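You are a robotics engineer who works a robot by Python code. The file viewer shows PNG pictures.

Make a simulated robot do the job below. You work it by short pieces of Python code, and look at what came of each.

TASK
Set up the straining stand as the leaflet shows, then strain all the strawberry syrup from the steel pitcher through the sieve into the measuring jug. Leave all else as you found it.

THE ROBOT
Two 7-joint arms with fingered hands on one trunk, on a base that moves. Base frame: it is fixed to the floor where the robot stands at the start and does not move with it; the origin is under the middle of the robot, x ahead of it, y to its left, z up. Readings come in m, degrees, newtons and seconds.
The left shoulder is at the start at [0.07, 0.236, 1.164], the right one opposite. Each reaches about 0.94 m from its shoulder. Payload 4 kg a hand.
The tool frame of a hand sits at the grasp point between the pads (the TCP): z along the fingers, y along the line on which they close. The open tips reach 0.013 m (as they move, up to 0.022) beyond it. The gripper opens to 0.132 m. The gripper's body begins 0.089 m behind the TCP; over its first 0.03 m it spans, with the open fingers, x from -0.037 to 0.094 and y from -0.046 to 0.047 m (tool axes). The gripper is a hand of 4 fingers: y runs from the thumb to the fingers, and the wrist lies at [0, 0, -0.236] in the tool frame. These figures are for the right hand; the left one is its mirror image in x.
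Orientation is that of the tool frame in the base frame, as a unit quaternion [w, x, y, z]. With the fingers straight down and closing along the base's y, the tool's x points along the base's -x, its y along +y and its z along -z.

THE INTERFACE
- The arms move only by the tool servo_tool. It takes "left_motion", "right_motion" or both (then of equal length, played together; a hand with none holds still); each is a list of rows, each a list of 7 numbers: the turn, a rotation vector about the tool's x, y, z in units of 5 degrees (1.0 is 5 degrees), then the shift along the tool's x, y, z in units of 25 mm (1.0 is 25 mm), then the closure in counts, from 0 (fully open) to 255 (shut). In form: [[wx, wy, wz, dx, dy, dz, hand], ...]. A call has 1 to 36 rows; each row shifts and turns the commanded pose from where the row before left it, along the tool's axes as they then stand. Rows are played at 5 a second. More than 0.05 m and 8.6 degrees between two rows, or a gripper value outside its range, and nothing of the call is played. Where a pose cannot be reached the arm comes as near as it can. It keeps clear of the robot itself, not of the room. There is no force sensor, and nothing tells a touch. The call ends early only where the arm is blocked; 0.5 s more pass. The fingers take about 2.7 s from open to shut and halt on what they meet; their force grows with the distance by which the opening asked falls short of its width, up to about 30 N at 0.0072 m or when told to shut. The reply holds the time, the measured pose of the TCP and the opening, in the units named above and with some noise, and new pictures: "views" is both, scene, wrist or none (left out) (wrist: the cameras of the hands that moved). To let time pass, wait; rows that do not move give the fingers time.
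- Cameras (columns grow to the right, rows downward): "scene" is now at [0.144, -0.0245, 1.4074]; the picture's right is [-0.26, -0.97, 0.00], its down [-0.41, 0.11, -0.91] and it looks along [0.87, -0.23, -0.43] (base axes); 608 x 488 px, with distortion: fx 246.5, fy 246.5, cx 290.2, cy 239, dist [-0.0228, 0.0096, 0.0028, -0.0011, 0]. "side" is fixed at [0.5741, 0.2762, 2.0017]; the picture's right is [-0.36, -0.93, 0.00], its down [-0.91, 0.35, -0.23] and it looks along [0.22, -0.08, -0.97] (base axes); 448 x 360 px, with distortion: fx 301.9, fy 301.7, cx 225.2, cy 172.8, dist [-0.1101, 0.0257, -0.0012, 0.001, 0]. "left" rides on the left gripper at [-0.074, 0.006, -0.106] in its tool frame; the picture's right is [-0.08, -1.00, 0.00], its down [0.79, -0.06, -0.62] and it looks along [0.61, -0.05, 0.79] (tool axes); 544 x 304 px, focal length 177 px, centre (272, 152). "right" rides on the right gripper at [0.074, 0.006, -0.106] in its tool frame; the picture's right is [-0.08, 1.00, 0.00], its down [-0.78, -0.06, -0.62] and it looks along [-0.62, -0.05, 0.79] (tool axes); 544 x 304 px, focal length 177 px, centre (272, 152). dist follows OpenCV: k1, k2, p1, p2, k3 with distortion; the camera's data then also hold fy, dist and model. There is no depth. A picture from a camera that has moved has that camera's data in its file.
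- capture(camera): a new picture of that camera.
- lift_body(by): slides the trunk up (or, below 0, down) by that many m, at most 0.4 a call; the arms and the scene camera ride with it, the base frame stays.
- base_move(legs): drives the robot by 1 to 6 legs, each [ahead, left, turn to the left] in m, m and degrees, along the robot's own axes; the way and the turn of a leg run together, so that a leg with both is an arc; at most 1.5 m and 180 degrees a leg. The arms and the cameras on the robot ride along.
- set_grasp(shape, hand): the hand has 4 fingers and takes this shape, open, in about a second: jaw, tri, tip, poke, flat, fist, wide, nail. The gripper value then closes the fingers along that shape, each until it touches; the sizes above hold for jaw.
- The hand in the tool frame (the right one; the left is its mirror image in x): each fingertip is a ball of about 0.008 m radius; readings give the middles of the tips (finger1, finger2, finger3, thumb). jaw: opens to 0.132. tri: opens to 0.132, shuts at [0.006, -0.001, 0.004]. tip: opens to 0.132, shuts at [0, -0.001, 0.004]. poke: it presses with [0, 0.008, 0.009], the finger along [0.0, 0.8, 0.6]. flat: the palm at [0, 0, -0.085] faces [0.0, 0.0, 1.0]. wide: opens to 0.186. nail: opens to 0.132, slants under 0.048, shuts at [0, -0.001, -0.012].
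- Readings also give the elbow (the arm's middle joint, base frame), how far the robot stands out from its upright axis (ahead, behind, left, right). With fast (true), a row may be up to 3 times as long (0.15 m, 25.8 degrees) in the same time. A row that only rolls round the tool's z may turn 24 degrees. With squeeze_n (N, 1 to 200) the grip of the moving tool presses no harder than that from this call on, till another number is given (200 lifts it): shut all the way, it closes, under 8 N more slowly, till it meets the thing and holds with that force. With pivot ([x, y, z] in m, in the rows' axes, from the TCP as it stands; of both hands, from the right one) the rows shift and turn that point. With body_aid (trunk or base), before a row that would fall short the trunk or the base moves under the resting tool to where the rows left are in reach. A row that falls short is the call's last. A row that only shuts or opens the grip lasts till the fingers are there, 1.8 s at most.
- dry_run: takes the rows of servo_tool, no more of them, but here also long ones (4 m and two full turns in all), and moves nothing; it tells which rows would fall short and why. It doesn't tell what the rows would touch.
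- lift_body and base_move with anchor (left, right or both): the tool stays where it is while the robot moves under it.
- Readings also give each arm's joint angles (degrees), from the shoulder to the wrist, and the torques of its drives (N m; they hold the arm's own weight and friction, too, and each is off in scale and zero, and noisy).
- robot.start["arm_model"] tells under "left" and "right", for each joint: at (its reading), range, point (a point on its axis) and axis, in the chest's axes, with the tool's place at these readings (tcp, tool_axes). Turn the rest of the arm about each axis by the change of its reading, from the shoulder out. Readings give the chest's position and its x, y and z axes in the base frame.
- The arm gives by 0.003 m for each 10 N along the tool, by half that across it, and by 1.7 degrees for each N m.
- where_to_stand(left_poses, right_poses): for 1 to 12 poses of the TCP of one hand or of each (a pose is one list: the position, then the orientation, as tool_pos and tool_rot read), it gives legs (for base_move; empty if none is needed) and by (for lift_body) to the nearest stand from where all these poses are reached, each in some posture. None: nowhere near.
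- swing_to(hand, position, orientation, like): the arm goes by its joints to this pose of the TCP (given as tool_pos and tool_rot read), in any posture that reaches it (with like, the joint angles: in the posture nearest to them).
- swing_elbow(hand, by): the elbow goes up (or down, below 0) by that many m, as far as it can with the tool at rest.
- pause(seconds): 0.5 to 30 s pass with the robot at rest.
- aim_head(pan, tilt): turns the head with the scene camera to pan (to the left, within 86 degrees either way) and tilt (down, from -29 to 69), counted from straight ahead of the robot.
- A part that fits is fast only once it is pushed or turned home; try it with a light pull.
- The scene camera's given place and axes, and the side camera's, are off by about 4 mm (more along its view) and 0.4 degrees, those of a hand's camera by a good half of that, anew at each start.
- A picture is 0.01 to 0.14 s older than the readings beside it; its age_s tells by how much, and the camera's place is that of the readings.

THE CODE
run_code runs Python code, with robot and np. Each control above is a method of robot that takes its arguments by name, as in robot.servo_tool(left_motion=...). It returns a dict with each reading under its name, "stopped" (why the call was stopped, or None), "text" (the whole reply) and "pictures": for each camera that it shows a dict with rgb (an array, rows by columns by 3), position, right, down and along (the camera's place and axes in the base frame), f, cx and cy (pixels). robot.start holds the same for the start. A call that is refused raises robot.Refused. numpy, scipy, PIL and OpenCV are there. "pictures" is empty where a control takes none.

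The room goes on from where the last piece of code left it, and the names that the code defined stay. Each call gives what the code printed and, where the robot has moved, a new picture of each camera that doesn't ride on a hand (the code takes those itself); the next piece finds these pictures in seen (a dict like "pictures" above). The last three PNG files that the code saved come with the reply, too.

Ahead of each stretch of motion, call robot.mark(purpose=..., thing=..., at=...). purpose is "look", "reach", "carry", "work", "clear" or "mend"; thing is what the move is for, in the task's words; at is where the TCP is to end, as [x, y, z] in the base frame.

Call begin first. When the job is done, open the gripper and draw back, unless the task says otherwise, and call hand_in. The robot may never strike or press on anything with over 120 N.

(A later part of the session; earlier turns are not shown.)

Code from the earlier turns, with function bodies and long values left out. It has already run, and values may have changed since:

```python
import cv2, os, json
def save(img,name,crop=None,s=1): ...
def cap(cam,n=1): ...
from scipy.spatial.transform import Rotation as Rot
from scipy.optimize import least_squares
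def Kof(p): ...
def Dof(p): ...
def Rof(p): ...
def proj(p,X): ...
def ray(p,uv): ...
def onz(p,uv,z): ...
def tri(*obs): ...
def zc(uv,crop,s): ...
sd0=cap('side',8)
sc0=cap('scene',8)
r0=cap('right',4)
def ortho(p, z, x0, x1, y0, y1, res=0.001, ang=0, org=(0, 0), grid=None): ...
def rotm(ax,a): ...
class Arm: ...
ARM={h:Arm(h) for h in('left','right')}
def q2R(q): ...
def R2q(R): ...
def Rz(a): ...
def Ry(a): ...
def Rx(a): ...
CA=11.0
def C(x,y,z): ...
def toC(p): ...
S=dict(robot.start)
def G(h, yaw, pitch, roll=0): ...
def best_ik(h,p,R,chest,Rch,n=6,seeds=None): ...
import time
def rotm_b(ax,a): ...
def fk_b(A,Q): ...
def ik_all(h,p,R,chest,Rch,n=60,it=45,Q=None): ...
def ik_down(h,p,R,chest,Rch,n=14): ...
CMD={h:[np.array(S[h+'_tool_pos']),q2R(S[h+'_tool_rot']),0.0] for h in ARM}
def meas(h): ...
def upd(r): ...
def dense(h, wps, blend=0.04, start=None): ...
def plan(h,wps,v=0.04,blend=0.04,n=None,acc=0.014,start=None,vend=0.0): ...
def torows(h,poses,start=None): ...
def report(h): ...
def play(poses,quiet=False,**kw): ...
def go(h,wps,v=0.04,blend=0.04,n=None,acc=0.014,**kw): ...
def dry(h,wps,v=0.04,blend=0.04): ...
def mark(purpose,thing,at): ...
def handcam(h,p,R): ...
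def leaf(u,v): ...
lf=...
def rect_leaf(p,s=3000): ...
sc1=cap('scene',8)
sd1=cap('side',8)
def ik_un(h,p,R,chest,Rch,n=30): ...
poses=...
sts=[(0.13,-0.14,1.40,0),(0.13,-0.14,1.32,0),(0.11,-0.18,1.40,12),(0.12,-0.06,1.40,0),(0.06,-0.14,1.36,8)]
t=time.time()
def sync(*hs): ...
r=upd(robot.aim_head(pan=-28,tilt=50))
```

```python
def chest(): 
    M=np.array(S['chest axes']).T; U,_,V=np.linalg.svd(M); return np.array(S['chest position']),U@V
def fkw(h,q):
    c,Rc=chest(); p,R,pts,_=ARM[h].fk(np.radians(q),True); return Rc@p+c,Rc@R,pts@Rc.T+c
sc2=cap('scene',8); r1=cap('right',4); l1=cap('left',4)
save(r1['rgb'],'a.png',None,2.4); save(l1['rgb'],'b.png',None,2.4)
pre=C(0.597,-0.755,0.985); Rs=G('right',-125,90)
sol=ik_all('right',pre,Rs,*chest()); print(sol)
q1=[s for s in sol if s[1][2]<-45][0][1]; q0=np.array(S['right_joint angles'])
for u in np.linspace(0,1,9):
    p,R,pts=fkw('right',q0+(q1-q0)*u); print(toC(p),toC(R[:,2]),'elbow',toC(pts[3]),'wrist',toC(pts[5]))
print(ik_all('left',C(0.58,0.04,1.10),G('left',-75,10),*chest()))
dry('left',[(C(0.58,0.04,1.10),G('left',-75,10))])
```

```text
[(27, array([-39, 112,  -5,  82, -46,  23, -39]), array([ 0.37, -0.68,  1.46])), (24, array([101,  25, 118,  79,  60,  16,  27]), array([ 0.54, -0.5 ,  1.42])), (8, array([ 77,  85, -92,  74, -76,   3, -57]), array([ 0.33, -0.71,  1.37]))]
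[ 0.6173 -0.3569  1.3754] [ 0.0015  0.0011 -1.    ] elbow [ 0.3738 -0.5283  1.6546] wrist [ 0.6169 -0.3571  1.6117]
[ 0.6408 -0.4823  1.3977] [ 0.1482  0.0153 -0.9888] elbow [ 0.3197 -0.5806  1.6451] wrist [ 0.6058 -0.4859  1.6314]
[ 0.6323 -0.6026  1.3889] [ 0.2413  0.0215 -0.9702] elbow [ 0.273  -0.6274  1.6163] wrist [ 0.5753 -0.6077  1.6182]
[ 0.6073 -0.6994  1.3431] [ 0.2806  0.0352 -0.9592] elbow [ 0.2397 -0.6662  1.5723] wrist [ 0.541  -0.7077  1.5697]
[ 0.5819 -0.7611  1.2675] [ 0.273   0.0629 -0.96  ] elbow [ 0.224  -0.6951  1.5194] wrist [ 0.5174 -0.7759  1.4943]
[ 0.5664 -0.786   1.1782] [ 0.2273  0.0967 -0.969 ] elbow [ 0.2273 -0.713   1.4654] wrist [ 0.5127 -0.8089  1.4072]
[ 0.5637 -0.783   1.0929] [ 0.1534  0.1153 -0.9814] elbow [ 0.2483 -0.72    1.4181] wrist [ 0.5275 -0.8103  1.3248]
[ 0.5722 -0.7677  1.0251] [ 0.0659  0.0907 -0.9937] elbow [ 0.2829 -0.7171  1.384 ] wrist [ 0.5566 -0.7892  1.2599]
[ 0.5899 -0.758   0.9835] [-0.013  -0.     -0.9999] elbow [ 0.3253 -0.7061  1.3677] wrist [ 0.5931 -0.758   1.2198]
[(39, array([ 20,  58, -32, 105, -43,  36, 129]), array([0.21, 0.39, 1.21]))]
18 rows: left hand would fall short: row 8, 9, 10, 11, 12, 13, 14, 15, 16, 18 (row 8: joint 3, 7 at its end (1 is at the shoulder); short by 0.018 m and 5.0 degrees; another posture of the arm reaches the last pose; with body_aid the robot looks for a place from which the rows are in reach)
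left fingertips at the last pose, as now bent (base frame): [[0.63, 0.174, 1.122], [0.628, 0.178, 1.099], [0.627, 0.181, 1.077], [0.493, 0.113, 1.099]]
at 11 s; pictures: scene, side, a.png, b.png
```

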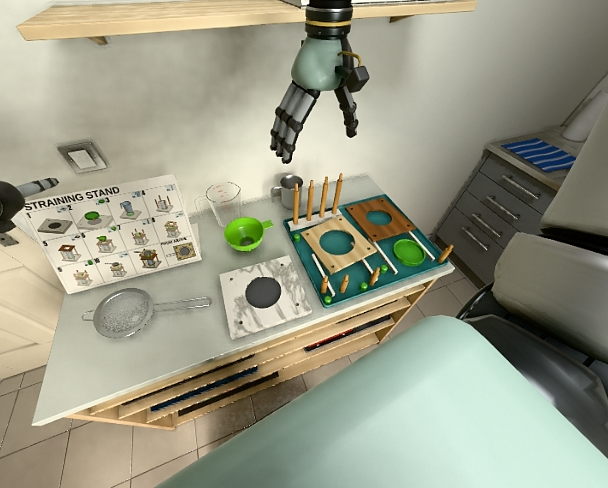

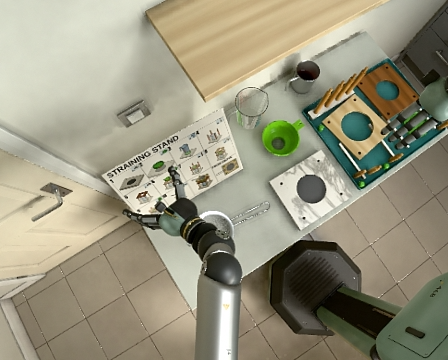

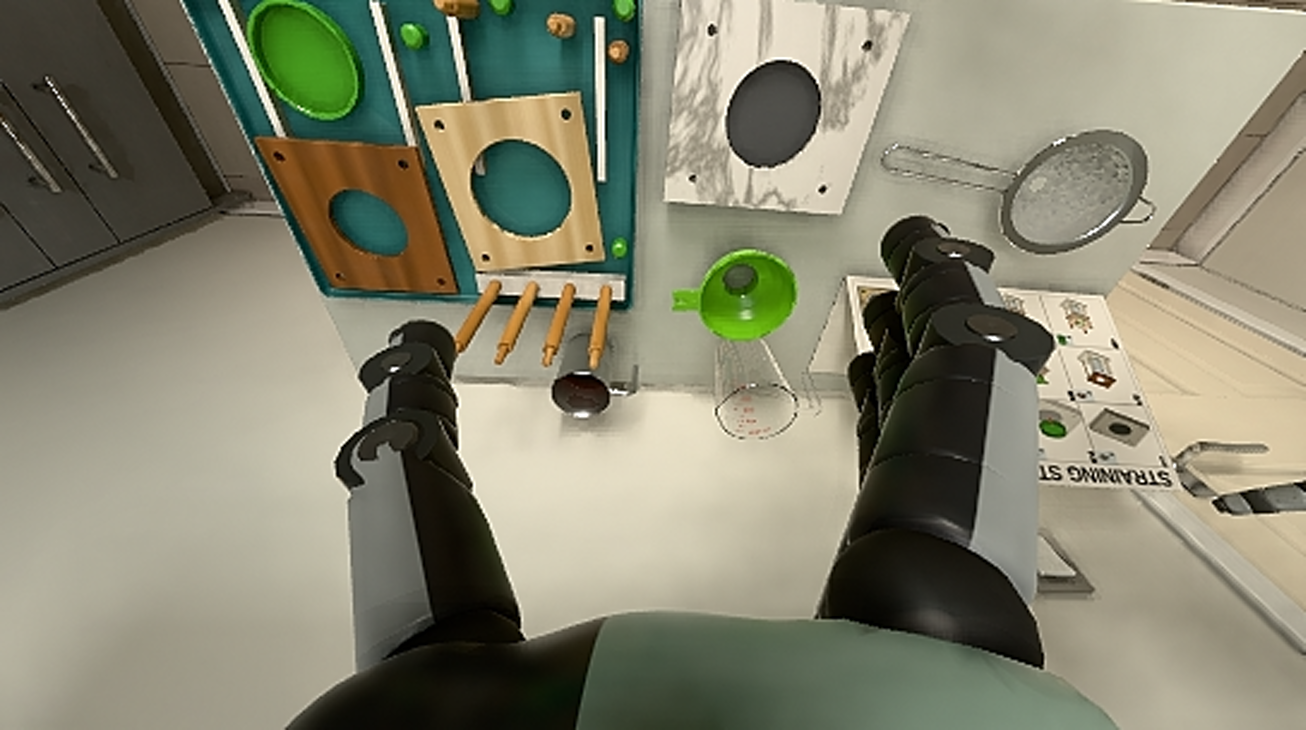

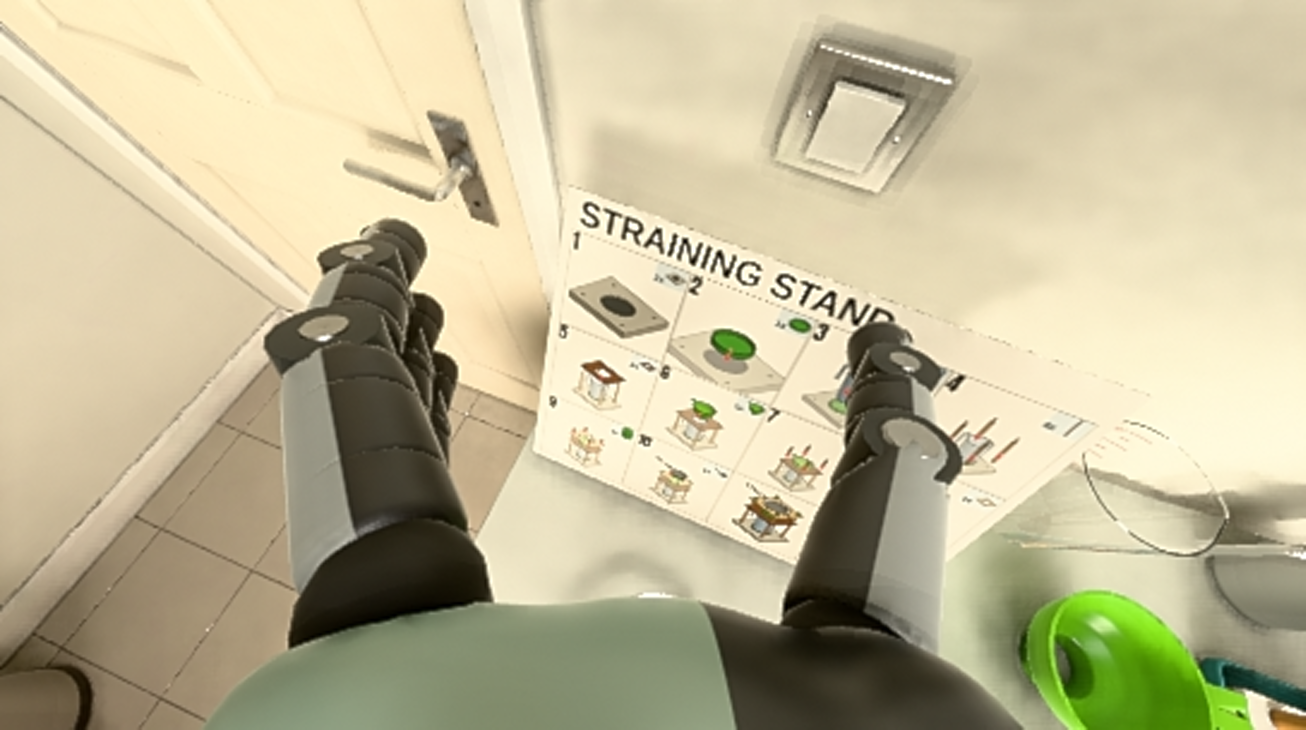

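```python
def swing(h,p,R,like=None):
    kw={} if like is None else {'like':[float(x) for x in like]}
    r=upd(robot.swing_to(hand=h,position=[float(x) for x in p],orientation=R2q(R),**kw)); CMD[h]=[np.array(p),R,CMD[h][2]]
    if r['stopped']: print('STOPPED',r['stopped'])
    report(h); return r
o=ik_all('right',pre,Rs,*chest(),Q=np.radians([[68,60,-97,80,-63,0,-57.]])); print(o)
mark('reach','green drip saucer',pre)
r=swing('right',pre,Rs,o[0][1])
r2=cap('right',4); save(r2['rgb'],'a.png',None,2.4)
save(ortho(r2,0.896,0.47,0.75,-0.88,-0.55,0.0003,ang=CA,grid=0.02),'b.png')
```

```text
[(8, array([ 72,  85, -86,  74, -76,   2, -58]), array([ 0.33, -0.71,  1.37]))]
right C pos [ 0.5983 -0.7556  0.9821] err mm [ 1.3 -0.6 -2.9] rot err [ 0.  -0.   0.1] open 0.1317 q [59.0, 84.7, -71.3, 74.1, -77.4, 0.5, -58.1] t 15.1
at 15 s; pictures: scene, side, a.png, b.png
```

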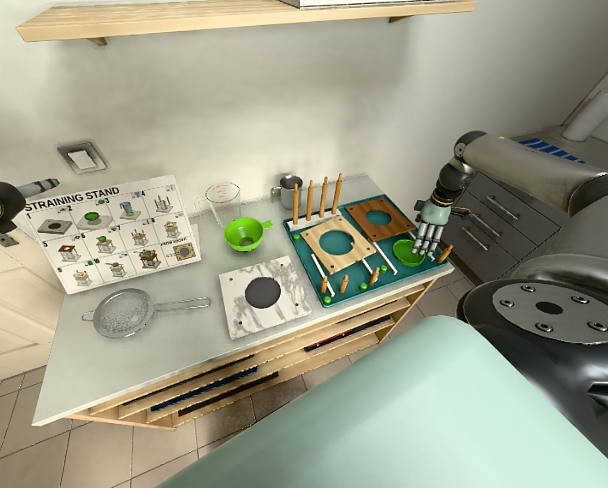

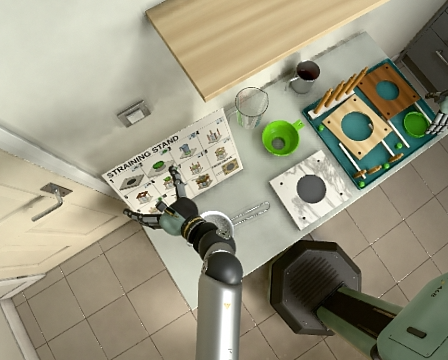

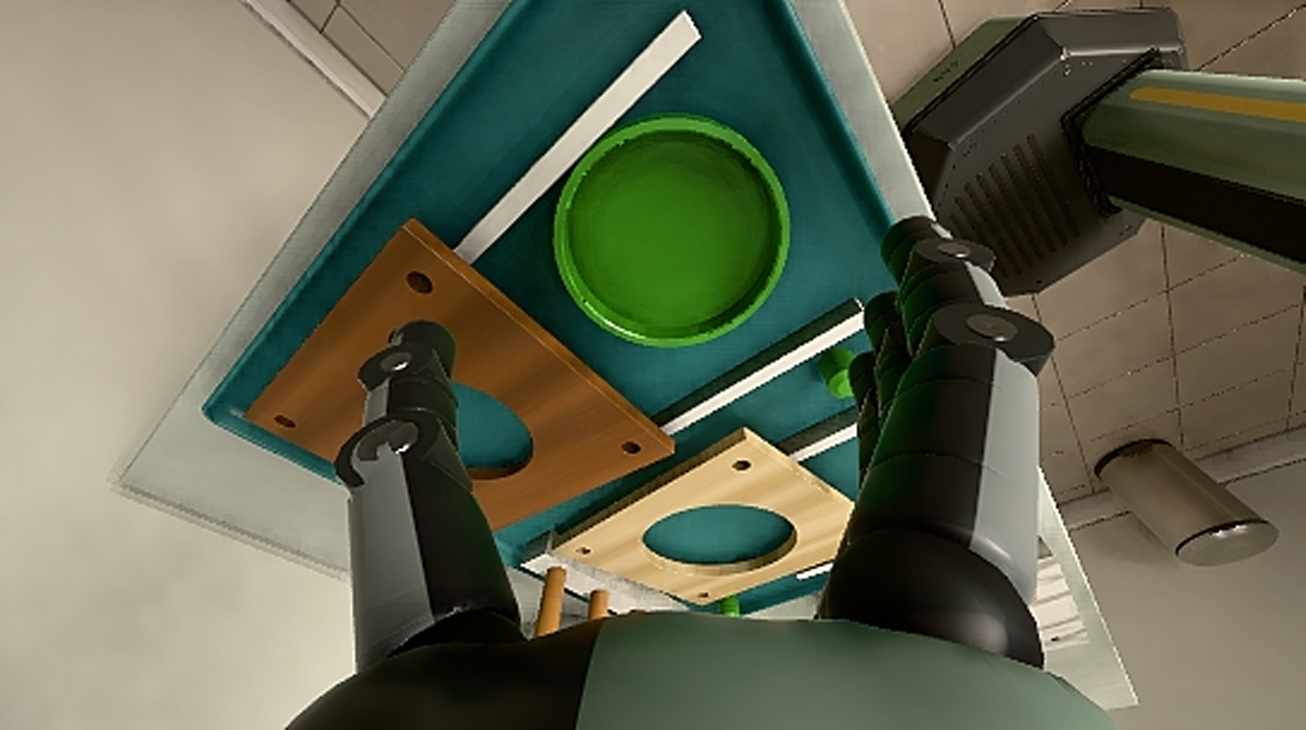

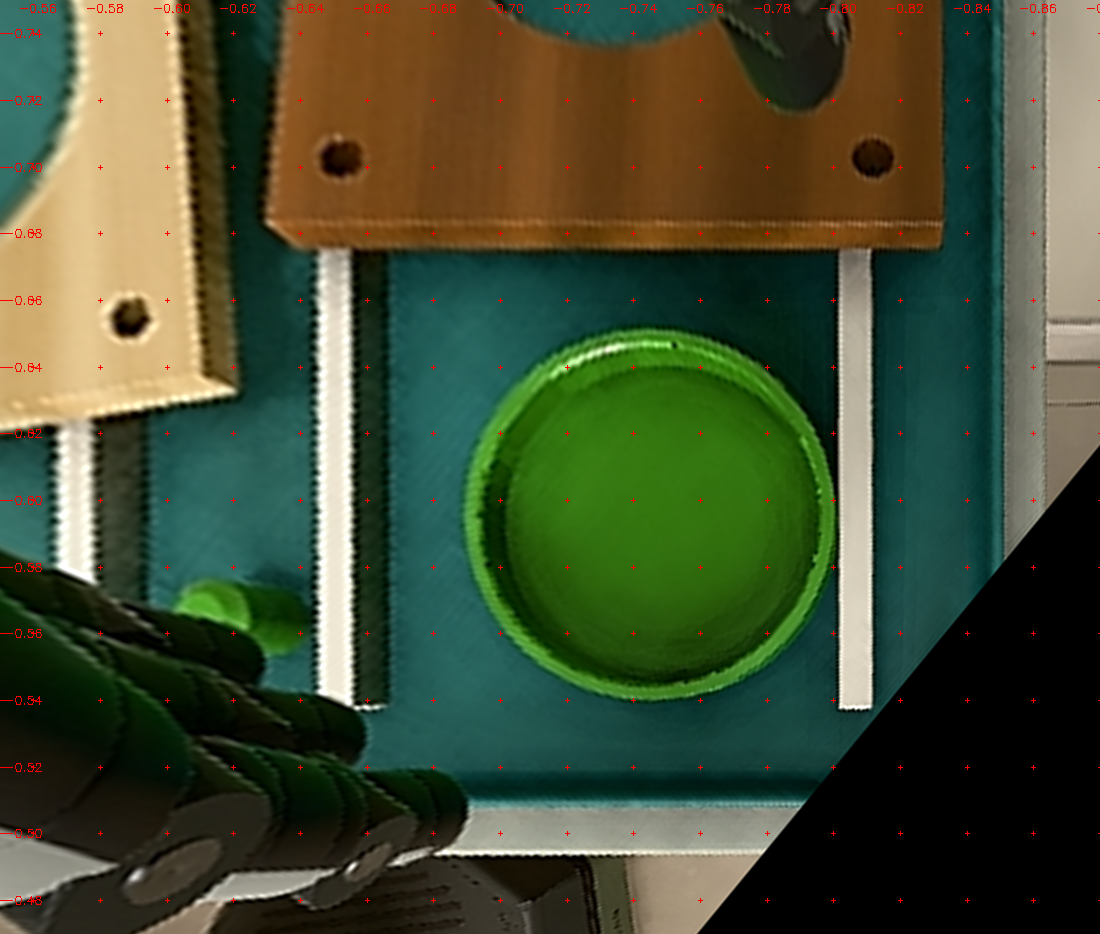

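```python
from scipy import ndimage as ndi
def blob(p,uv,rad,search=4):
    g=p['rgb'].astype(float).mean(2); H,W=g.shape; u,v=uv
    if not(rad+3<u<W-rad-3 and rad+3<v<H-rad-3): return None
    d=ndi.gaussian_filter(g,max(0.7,rad*0.5))-ndi.gaussian_filter(g,max(2,rad*1.8))
    x0,x1,y0,y1=max(0,int(u-search)),int(u+search)+2,max(0,int(v-search)),int(v+search)+2
    iy,ix=np.unravel_index(np.argmin(d[y0:y1,x0:x1]),d[y0:y1,x0:x1].shape); u,v=x0+ix,y0+iy
    yy,xx=np.mgrid[:H,:W]
    for k in range(3):
        rr=np.hypot(xx-u,yy-v); ring=(rr>rad+1.0)&(rr<rad+3.0); bg=np.median(g[ring]); m=rr<rad+1.2; lo=g[m].min()
        w=np.clip((bg-g[m])/(bg-lo+1e-6)-0.2,0,0.5); u=(w*xx[m]).sum()/w.sum(); v=(w*yy[m]).sum()/w.sum()
    return np.array([u,v]),(bg-lo)/bg
PT={'RL':C(*toC([0.7071,0.0003,0.904])),'RR':np.array([0.7363,-0.1678,0.904]),'FR':np.array([0.5883,-0.1933,0.904]),'FL':np.array([0.5595,-0.0251,0.904]),
'l1':C(0.798,-0.440,0.893),'l2':C(0.819,-0.592,0.896),'l3':C(0.649,-0.615,0.908),'l4':C(0.629,-0.462,0.903),
'd1':C(0.865,-0.665,0.895),'d2':C(0.866,-0.814,0.895),'d3':C(0.697,-0.819,0.906),'d4':C(0.697,-0.671,0.906)}
VIEWS={'sd0':('side',sd0),'sc0':('scene',sc0),'sc2':('scene',sc2),'r0':('right',r0),'r1':('right',r1),'r2':('right',r2),'lf':('left',lf)}
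def montage(items,w=12,s=6,cols=12):
    tiles=[]
    for p,uv,lab in items:
        M=np.array([[s,0,w*s-uv[0]*s],[0,s,w*s-uv[1]*s]],float); t=cv2.warpAffine(p['rgb'],M,(2*w*s,2*w*s),flags=cv2.INTER_CUBIC)
        cv2.drawMarker(t,(w*s,w*s),(255,0,0),cv2.MARKER_CROSS,9,1); cv2.putText(t,lab,(2,12),0,0.4,(0,0,255),1); tiles.append(t)
    while len(tiles)%cols: tiles.append(np.zeros_like(tiles[0]))
    return np.vstack([np.hstack(tiles[i:i+cols]) for i in range(0,len(tiles),cols)])
cand=[];items=[]
for vn,(cam,p) in VIEWS.items():
    for k,X in PT.items():
        dep=(X-p['position'])@p['along']
        if dep<0.05: continue
        rad=0.0055*p['f']/dep; b=blob(p,proj(p,X)[0],rad,search=max(3,0.013*p['f']/dep))
        if b is not None: cand.append((vn,k,b[0])); items.append((p,b[0],vn+' '+k))
save(montage(items,9,6),'a.png')
```

```text
at 15 s; pictures: a.png
```

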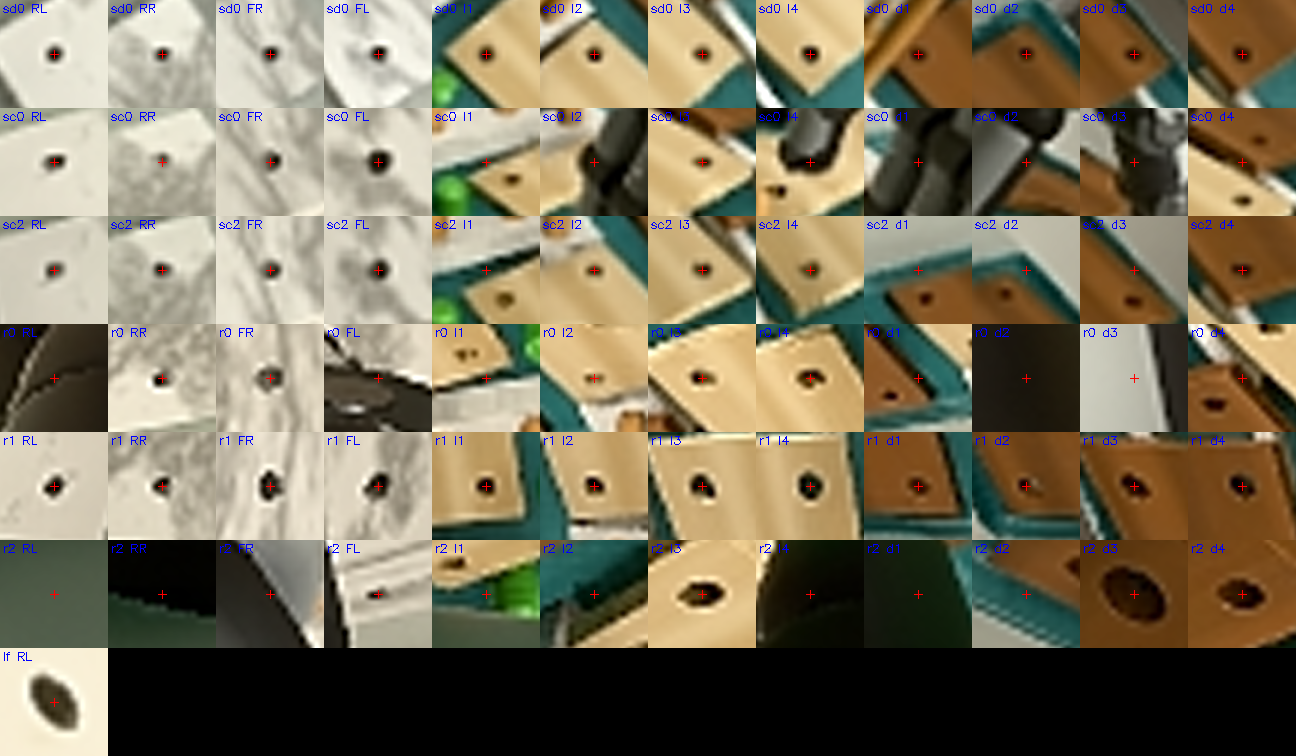

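```python
fix={('sc0','l1'):(4.3,3),('sc0','l4'):(-5.5,5),('sc0','d4'):(2.8,-3.7),('sc2','l1'):(3.2,5),('sc2','d1'):(1.3,4.8),('sc2','d2'):(-3.5,4),('sc2','d3'):(0,5.2),('r0','l1'):(-3.3,-4),('r0','d1'):(-4.7,2.8),('r0','d4'):(-4.7,4.3)}
bad={('sc0',k) for k in('l2','d1','d2','d3')}|{('r0',k) for k in('RL','FL','d2','d3')}|{('r2',k) for k in('RL','RR','FR','l1','l2','l4','d1','d2')}
OBS=[]
for vn,k,uv in cand:
    if (vn,k) in bad: continue
    if (vn,k) in fix: uv=blob(VIEWS[vn][1],uv+fix[vn,k],1.5,1)[0]
    OBS.append((vn,k,uv))
for k,uv,rad in(('l1',(705,596),2),('l2',(584,551),2.5),('d2',(285,422),3.5)): OBS.append(('r2',k,blob(r2,zc(uv,(0,0),2.4),rad,1)[0]))
CORR={c:np.zeros(6) for c in('side','scene','right','left')}
def corr(cam,p,x=None,y=None):
    x=CORR[cam] if x is None else x; R=Rof(p); q=dict(p)
    if y is not None: x=x+y
    R2=R@Rot.from_rotvec(x[3:]).as_matrix(); q['position']=p['position']+R@x[:3]; q['right'],q['down'],q['along']=R2.T; return q
def bundle(verbose=True):
    ks=sorted({o[1] for o in OBS}); cams=list(CORR); vs=sorted({o[0] for o in OBS})
    x0=np.r_[np.concatenate([PT[k] for k in ks]),np.concatenate([CORR[c] for c in cams]),np.zeros(6*len(vs))]
    by={v:[(ks.index(k),uv) for vn,k,uv in OBS if vn==v] for v in vs}
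    def f(x,det=False):
        P=x[:3*len(ks)].reshape(-1,3); Cc=x[3*len(ks):3*len(ks)+24].reshape(4,6); Y=x[3*len(ks)+24:].reshape(-1,6); res=[];dd={}
        for i,v in enumerate(vs):
            cam,p=VIEWS[v]; q=corr(cam,p,Cc[cams.index(cam)],Y[i]); e=proj(q,P[[j for j,_ in by[v]]])-np.array([u for _,u in by[v]]); dd[v]=e
            res.append(e.ravel()/(0.15 if cam=='side' else 0.25))
            res.append(Y[i]/np.r_[[0.0003]*3,[np.radians(0.07)]*3])
        for i,c in enumerate(cams):
            s=1 if c in('side','scene') else 0.55
            res.append(Cc[i]/(s*np.r_[0.003,0.003,0.005,[np.radians(0.3)]*3]))
        b=[ks.index(k) for k in('RL','RR','FR','FL')]; res.append((P[b,2]-P[b,2].mean())/0.0001)
        res.append((P[b[0]]+P[b[2]]-P[b[1]]-P[b[3]])/0.0001); res.append([(np.linalg.norm(P[b[0]]-P[b[2]])-np.linalg.norm(P[b[1]]-P[b[3]]))/0.0001])
        return dd if det else np.concatenate(res)
    s=least_squares(f,x0,loss='soft_l1',f_scale=1.5,x_scale=0.001)
    cov=np.linalg.inv(s.jac.T@s.jac); sd=np.sqrt(np.diag(cov))
    for i,k in enumerate(ks):
        PT[k]=s.x[3*i:3*i+3]
        if verbose: print(k,toC(PT[k]),np.round(sd[3*i:3*i+3]*1000,1))
    for i,c in enumerate(cams):
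        j=3*len(ks)+6*i; CORR[c]=s.x[j:j+6]; print(c,np.round(CORR[c][:3]*1000,1),np.round(np.degrees(CORR[c][3:]),2),'sd',np.round(sd[j:j+3]*1000,1),np.round(np.degrees(sd[j+3:j+6]),2))
    print({v:round(float(np.sqrt((e**2).mean())),2) for v,e in f(s.x,True).items()},s.cost)
bundle()
for a,b in(('RL','RR'),('RR','FR'),('l1','l2'),('l2','l3'),('l3','l4'),('l4','l1'),('d1','d2'),('d2','d3'),('d3','d4'),('d4','d1')): print(a,b,round(np.linalg.norm(PT[a]-PT[b]),4))
```

```text
FL [ 0.5411 -0.1279  0.9054] [1.1 1.1 1.7]
FR [ 0.5376 -0.2981  0.9054] [1.  1.1 1.7]
RL [ 0.6905 -0.131   0.9054] [1.1 1.1 1.7]
RR [ 0.687  -0.3012  0.9054] [1.  1.  1.7]
d1 [ 0.8606 -0.6646  0.8938] [1.3 1.4 2.2]
d2 [ 0.8598 -0.8134  0.8946] [1.3 1.1 2. ]
d3 [ 0.6912 -0.8133  0.9098] [1.1 1.1 2. ]
d4 [ 0.6913 -0.6638  0.9091] [0.9 1.1 1.8]
l1 [ 0.7936 -0.4379  0.8939] [1.  1.  1.8]
l2 [ 0.8132 -0.586   0.9027] [1.  1.1 1.8]
l3 [ 0.6448 -0.6075  0.9116] [0.9 1.1 1.7]
l4 [ 0.6256 -0.459   0.9026] [1.  1.1 1.9]
side [0.9 1.1 2.8] [-0.14  0.02  0.06] sd [2.4 2.5 3.1] [0.14 0.14 0.13]
scene [-2.6  0.3 -5. ] [ 0.02  0.06 -0.11] sd [2.  2.1 2.1] [0.15 0.14 0.13]
right [-0.2 -0.8 -1.7] [ 0.    0.08 -0.01] sd [1.  1.2 1.6] [0.09 0.1  0.1 ]
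left [ 0.2  1.4 -5.1] [-0.09  0.07  0.05] sd [1.6 1.5 2.5] [0.17 0.17 0.16]
{'lf': 0.03, 'r0': 0.09, 'r1': 0.11, 'r2': 0.08, 'sc0': 0.12, 'sc2': 0.11, 'sd0': 0.06} 14.588736135432333
RL RR 0.1702
RR FR 0.1494
l1 l2 0.1496
l2 l3 0.17
l3 l4 0.1501
l4 l1 0.1695
d1 d2 0.1488
d2 d3 0.1693
d3 d4 0.1496
d4 d1 0.1699
at 15 s; pictures: none, as the robot has not moved
```

```python
def K(vn): cam,p=VIEWS[vn]; return corr(cam,p)
def shot(cam,name,n=4):
    VIEWS[name]=(cam,cap(cam,n)); return K(name)
VIEWS['sd1']=('side',sd1); VIEWS['sc1']=('scene',sc1); VIEWS['l1']=('left',l1)
def circ(c,r,n=90,nrm=None):
    a=np.linspace(0,2*np.pi,n,endpoint=False); P=np.c_[r*np.cos(a),r*np.sin(a),0*a]
    if nrm is not None: P=P@nrm.T
    return np.asarray(c)+P
def overlay(p,crop,s,curves=(),points=(),col=(255,0,0)):
    x0,y0,x1,y1=crop; im=cv2.resize(np.ascontiguousarray(p['rgb'][y0:y1,x0:x1]),None,fx=s,fy=s,interpolation=cv2.INTER_CUBIC)
    f=lambda X:((proj(p,X)-[x0,y0]+0.5)*s-0.5)
    for c in curves:
        for u in f(c): cv2.circle(im,(int(u[0]*16),int(u[1]*16)),14,col,-1,cv2.LINE_AA,4)
    for X in points:
        u=f(X)[0]; cv2.drawMarker(im,(int(round(u[0])),int(round(u[1]))),col,cv2.MARKER_CROSS,11,1)
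    return im
def around(p,X,w):
    u=proj(p,X)[0]; H,W=p['rgb'].shape[:2]; x0=int(np.clip(u[0]-w,0,W-2*w)); y0=int(np.clip(u[1]-w,0,H-2*w)); return (x0,y0,x0+2*w,y0+2*w)
def multi(vns,X,size,curves=(),points=(),px=420,cols=3):
    T=[]
    for vn in vns:
        p=K(vn); w=int(min(150,max(6,size*p['f']/((X-p['position'])@p['along'])))); im=overlay(p,around(p,X,w),px/(2*w),curves,points); im=cv2.resize(im,(px,px)); cv2.putText(im,vn,(3,14),0,0.5,(0,0,255),1); T.append(im)
    cols=min(cols,len(T))
    while len(T)%cols: T.append(np.zeros_like(T[0]))
    return np.vstack([np.hstack(T[i:i+cols]) for i in range(0,len(T),cols)])
def contour(p,feat,level,seed):
    f=cv2.resize(feat.astype(np.float32),None,fx=6,fy=6,interpolation=cv2.INTER_CUBIC); m=ndi.binary_fill_holes(f>level); lab,_=ndi.label(m); u=((proj(p,seed)[0]+0.5)*6).astype(int)
    cs,_=cv2.findContours((lab==lab[u[1],u[0]]).astype(np.uint8),cv2.RETR_EXTERNAL,cv2.CHAIN_APPROX_NONE); return (max(cs,key=len)[::4,0]+0.5)/6-0.5
def fitc(P):
    A=np.c_[2*P[:,:2],np.ones(len(P))]; s=np.linalg.lstsq(A,(P[:,:2]**2).sum(1),rcond=None)[0]
    r=least_squares(lambda x:np.hypot(*(P[:,:2]-x[:2]).T)-x[2],[s[0],s[1],np.sqrt(s[2]+s[0]**2+s[1]**2)],loss='cauchy',f_scale=0.0005); return r.x
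def green(p): a=p['rgb'].astype(float); return a[...,1]-a[...,2]
for z in(0.896,0.900):
  for vn in('r2','r1','sd0','sc2'):
    p=K(vn); c=fitc(onz(p,contour(p,green(p),50,C(0.597,-0.75,0.89)),z)); print(z,vn,toC([c[0],c[1],z]),c[2])
BC=np.mean([PT[k] for k in('RL','RR','FR','FL')],0); print('base centre',toC(BC))
sau=C(0.595,-0.7465,0.899)
save(multi(['r2','r1','sd0','sc2','sc0'],sau,0.08,[circ(sau,0.055,40),circ(sau-[0,0,0.014],0.054,40)]),'a.png')
save(multi(['r0','r1','sd0','sc2','sc0'],BC,0.09,[circ(BC,0.055,30)]),'b.png')
```

```text
0.896 r2 [ 0.5947 -0.7459  0.896 ] 0.055991220493099715
0.896 r1 [ 0.594  -0.7485  0.896 ] 0.05658520099071093
0.896 sd0 [ 0.5918 -0.748   0.896 ] 0.058229870589650325
0.896 sc2 [ 0.5929 -0.7455  0.896 ] 0.06031010797189441
0.9 r2 [ 0.5937 -0.7473  0.9   ] 0.05483637916090447
0.9 r1 [ 0.5936 -0.7459  0.9   ] 0.05619953182274244
0.9 sd0 [ 0.5918 -0.7447  0.9   ] 0.058018472800071295
0.9 sc2 [ 0.5909 -0.7422  0.9   ] 0.05996427895510898
base centre [ 0.614  -0.2146  0.9054]
at 15 s; pictures: a.png, b.png
```

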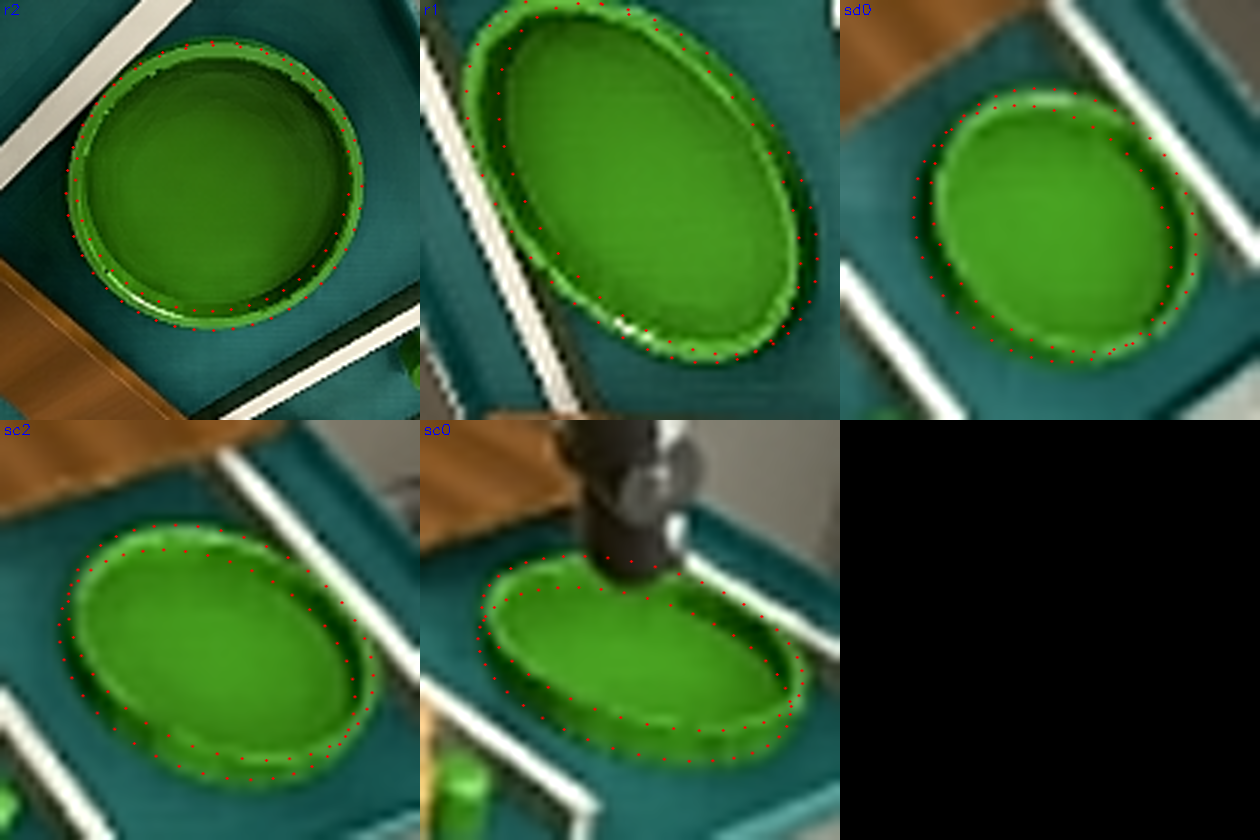

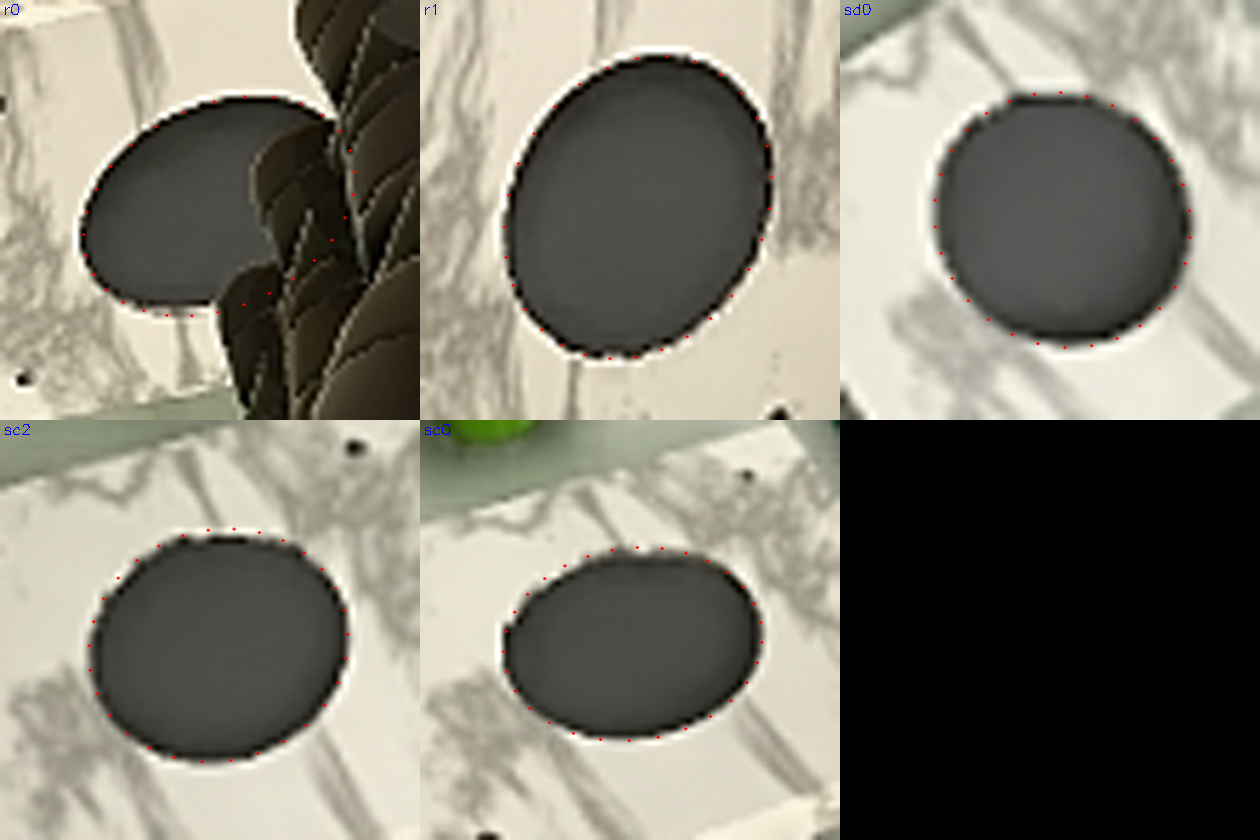

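```python
Rs=G('right',-128,90); ps=C(0.594,-0.747,0.9015)+Rs[:,1]*0.001
dry('right',[(ps+[0,0,0.03],Rs,24),(ps,Rs,24),(ps+[0,0,0.12],Rs),(BC+[0,0,0.12],Rs),(BC+[0,0,0.014],Rs)])
mark('reach','green drip saucer',ps)
r=go('right',[(ps+[0,0,0.035],Rs,24),(ps+[0,0,0.002],Rs,24)],v=0.025,acc=0.008)
print(S['right_fingertips'])
p=shot('right','r3',2); save(p['rgb'],'a.png',None,2.4)
```

```text
25 rows: every row is in reach
right fingertips at the last pose, as now bent (base frame): [[0.567, -0.081, 0.915], [0.578, -0.06, 0.915], [0.588, -0.04, 0.915], [0.711, -0.128, 0.916]]
right C pos [ 0.5937 -0.7465  0.9039] err mm [ 0.5 -0.1  0.4] rot err [0.1 0.1 0.1] open 0.1182 q [50.8, 80.3, -74.6, 70.8, -66.1, 1.7, -54.2] t 17.5
[[0.0226, 0.0675, 0.0053], [-0.0003, 0.068, 0.0051], [-0.0223, 0.0681, 0.005], [0.0002, -0.069, 0.0028]]
at 18 s; pictures: scene, side, a.png
```

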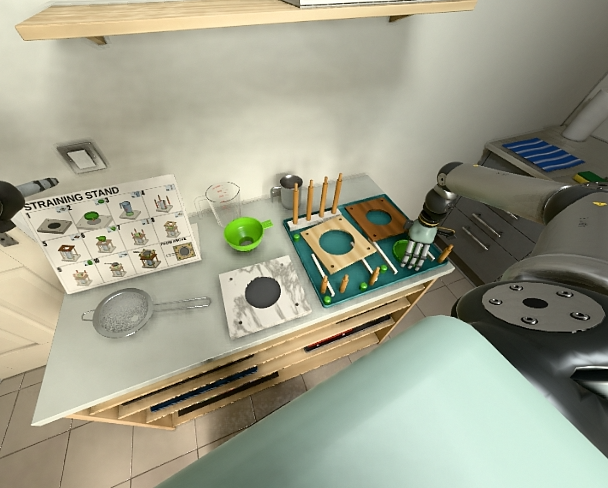

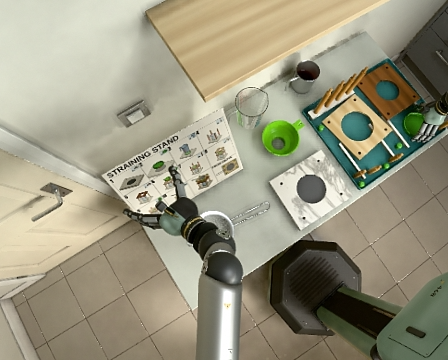

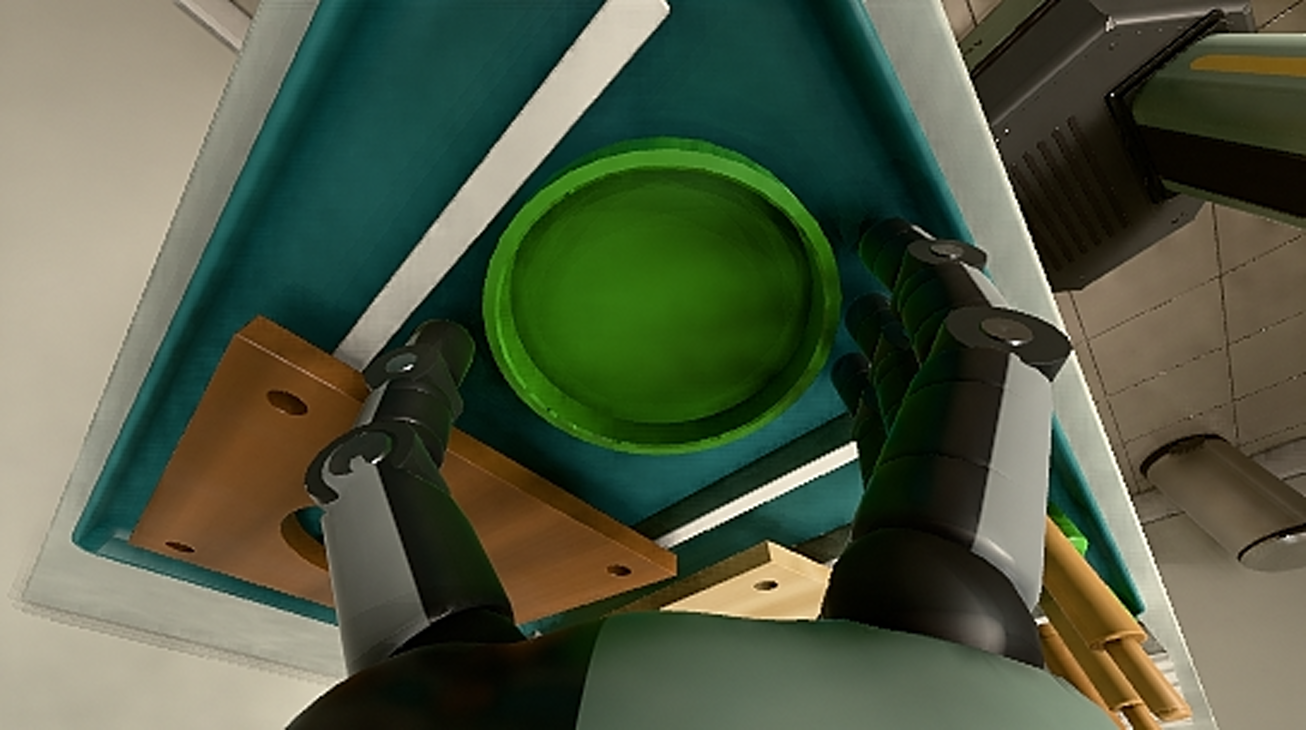

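```python
def addobs(vn,keys,show=None,search=None):
    p=K(vn); items=[]
    for k in keys:
        X=PT[k]; dep=(X-p['position'])@p['along']; rad=0.0058*p['f']/dep; uv=proj(p,X)[0]; b=blob(p,uv,rad,search or max(1.5,0.002*p['f']/dep))
        if b is None: continue
        print(vn,k,np.round(b[0]-uv,2),round(b[1],2)); OBS.append((vn,k,b[0])); items.append((p,b[0],vn+' '+k))
    if show: save(montage(items,14,6,len(items)),show)
addobs('r3',['d2','d3','d4','l3']); bundle(False); print(toC(PT['FL']),toC(PT['d3']))
p=K('r3')
for z in(0.897,0.899,0.901):
    print(z,[ (toC([*c[:2],z])[:2],round(c[2],4)) for c in [fitc(onz(K(v),contour(K(v),green(K(v)),45,sau),z)) for v in('r2','r3')]])
def grip(h,g,n=1,**kw):
    c=CMD[h]; r=play({h:[(c[0],c[1],g)]*n},quiet=True,**kw); print('open',S[h+'_opening'],S[h+'_fingertips'],'t',S['time']); return r
ps=C(0.5935,-0.747,0.9003)+Rs[:,1]*0.0005
r=go('right',[(ps,Rs,24)],n=2)
r=grip('right',255,1,squeeze_n=12)
p=shot('right','r4',2); save(p['rgb'],'a.png',None,2)
```

```text
r3 d2 [1.74 0.77] 0.92
r3 d3 [2.85 0.54] 0.85
r3 d4 [1.48 0.39] 0.92
r3 l3 [1.23 0.44] 0.96
side [1.6 1.1 3.4] [-0.16 -0.01  0.05] sd [2.5 2.5 3.1] [0.14 0.14 0.13]
scene [-2.5  0.1 -4.7] [-0.01  0.04 -0.08] sd [2.  2.1 2. ] [0.15 0.14 0.13]
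right [-0.3 -0.9 -1.7] [0.02 0.12 0.04] sd [1.  1.2 1.6] [0.08 0.1  0.1 ]
left [ 0.2  1.6 -5.7] [-0.09  0.07  0.06] sd [1.6 1.6 2.6] [0.18 0.17 0.16]
{'lf': 0.03, 'r0': 0.08, 'r1': 0.11, 'r2': 0.09, 'r3': 0.07, 'sc0': 0.13, 'sc2': 0.12, 'sd0': 0.07} 19.441047009259485
[ 0.5407 -0.1276  0.9061] [ 0.6911 -0.8126  0.9092]
0.897 [(array([ 0.5943, -0.7463]), np.float64(0.0558)), (array([ 0.5938, -0.7446]), np.float64(0.0534))]
0.899 [(array([ 0.5938, -0.747 ]), np.float64(0.0553)), (array([ 0.5929, -0.7456]), np.float64(0.0524))]
0.901 [(array([ 0.5933, -0.7477]), np.float64(0.0547)), (array([ 0.592 , -0.7466]), np.float64(0.0515))]
right C pos [ 0.5943 -0.748   0.9013] err mm [ 1.2 -1.3  1. ] rot err [0.1 0.1 0.1] open 0.1182 q [50.6, 80.1, -74.6, 70.3, -65.8, 1.8, -54.5] t 18.1
open 0.1052 [[0.0232, 0.0569, 0.0046], [-0.0006, 0.0629, 0.0051], [-0.0238, 0.0578, 0.0049], [-0.0004, -0.0645, 0.0038]] t 19.2
at 19 s; pictures: scene, side, a.png
```

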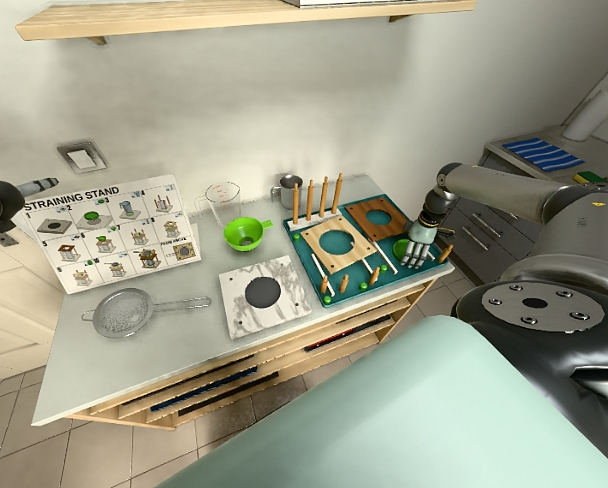

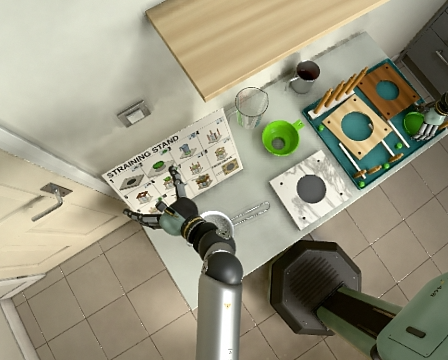

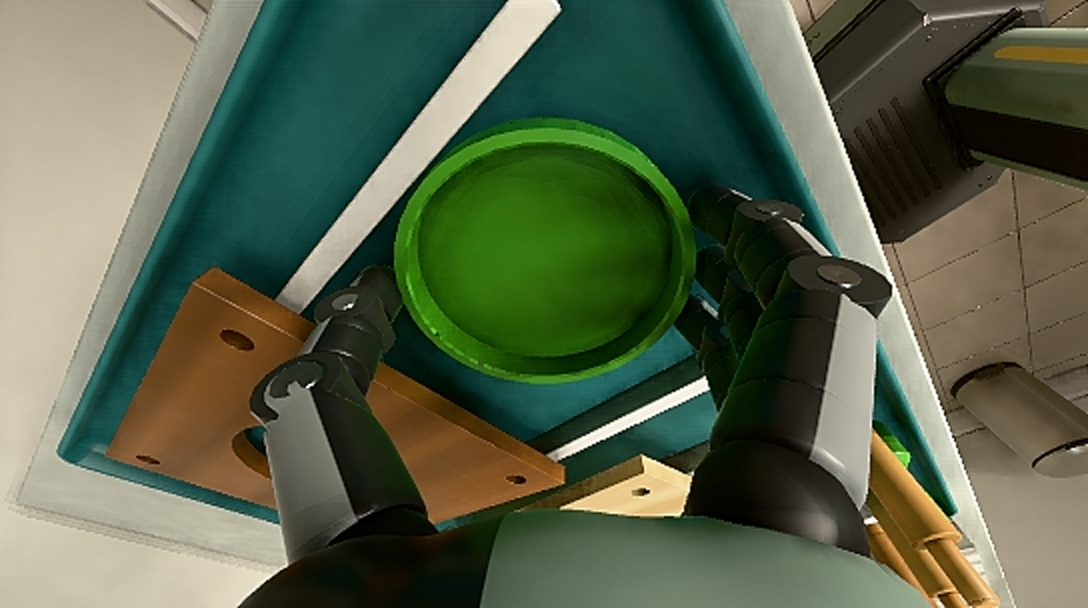

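```python
print([robot.capture(camera='right')['pictures']['right']['position'].tolist() for i in range(4)])
BC=np.mean([PT[k] for k in('RL','RR','FR','FL')],0)
Rp=G('right',-135,90)
tg=BC+[0,0,0.04]+Rp[:,1]*0.001
mark('carry','green drip saucer',BC+[0,0,0.013])
r=go('right',[(ps+[0,0,0.115],Rs),(BC+[0,0,0.115],Rp),(tg,Rp)],blend=0.06)
print(S['right_fingertips'])
p=shot('right','r5',4); save(p['rgb'],'a.png',None,2.4)
```

```text
[[0.6867, -0.6838, 1.0068], [0.6867, -0.6838, 1.0068], [0.6867, -0.6838, 1.0068], [0.6867, -0.6838, 1.0068]]
right C pos [ 0.6131 -0.2133  0.9446] err mm [ 0.2  0.1 -1.5] rot err [ 0.1  0.  -0.2] open 0.0934 q [92.5, 27.4, -116.3, 103.2, -64.9, -3.5, 37.5] t 24.6
[[0.0233, 0.0554, 0.0053], [0.0, 0.0603, 0.0047], [-0.0221, 0.046, 0.0056], [0.0002, -0.0617, 0.0039]]
at 25 s; pictures: scene, side, a.png
```

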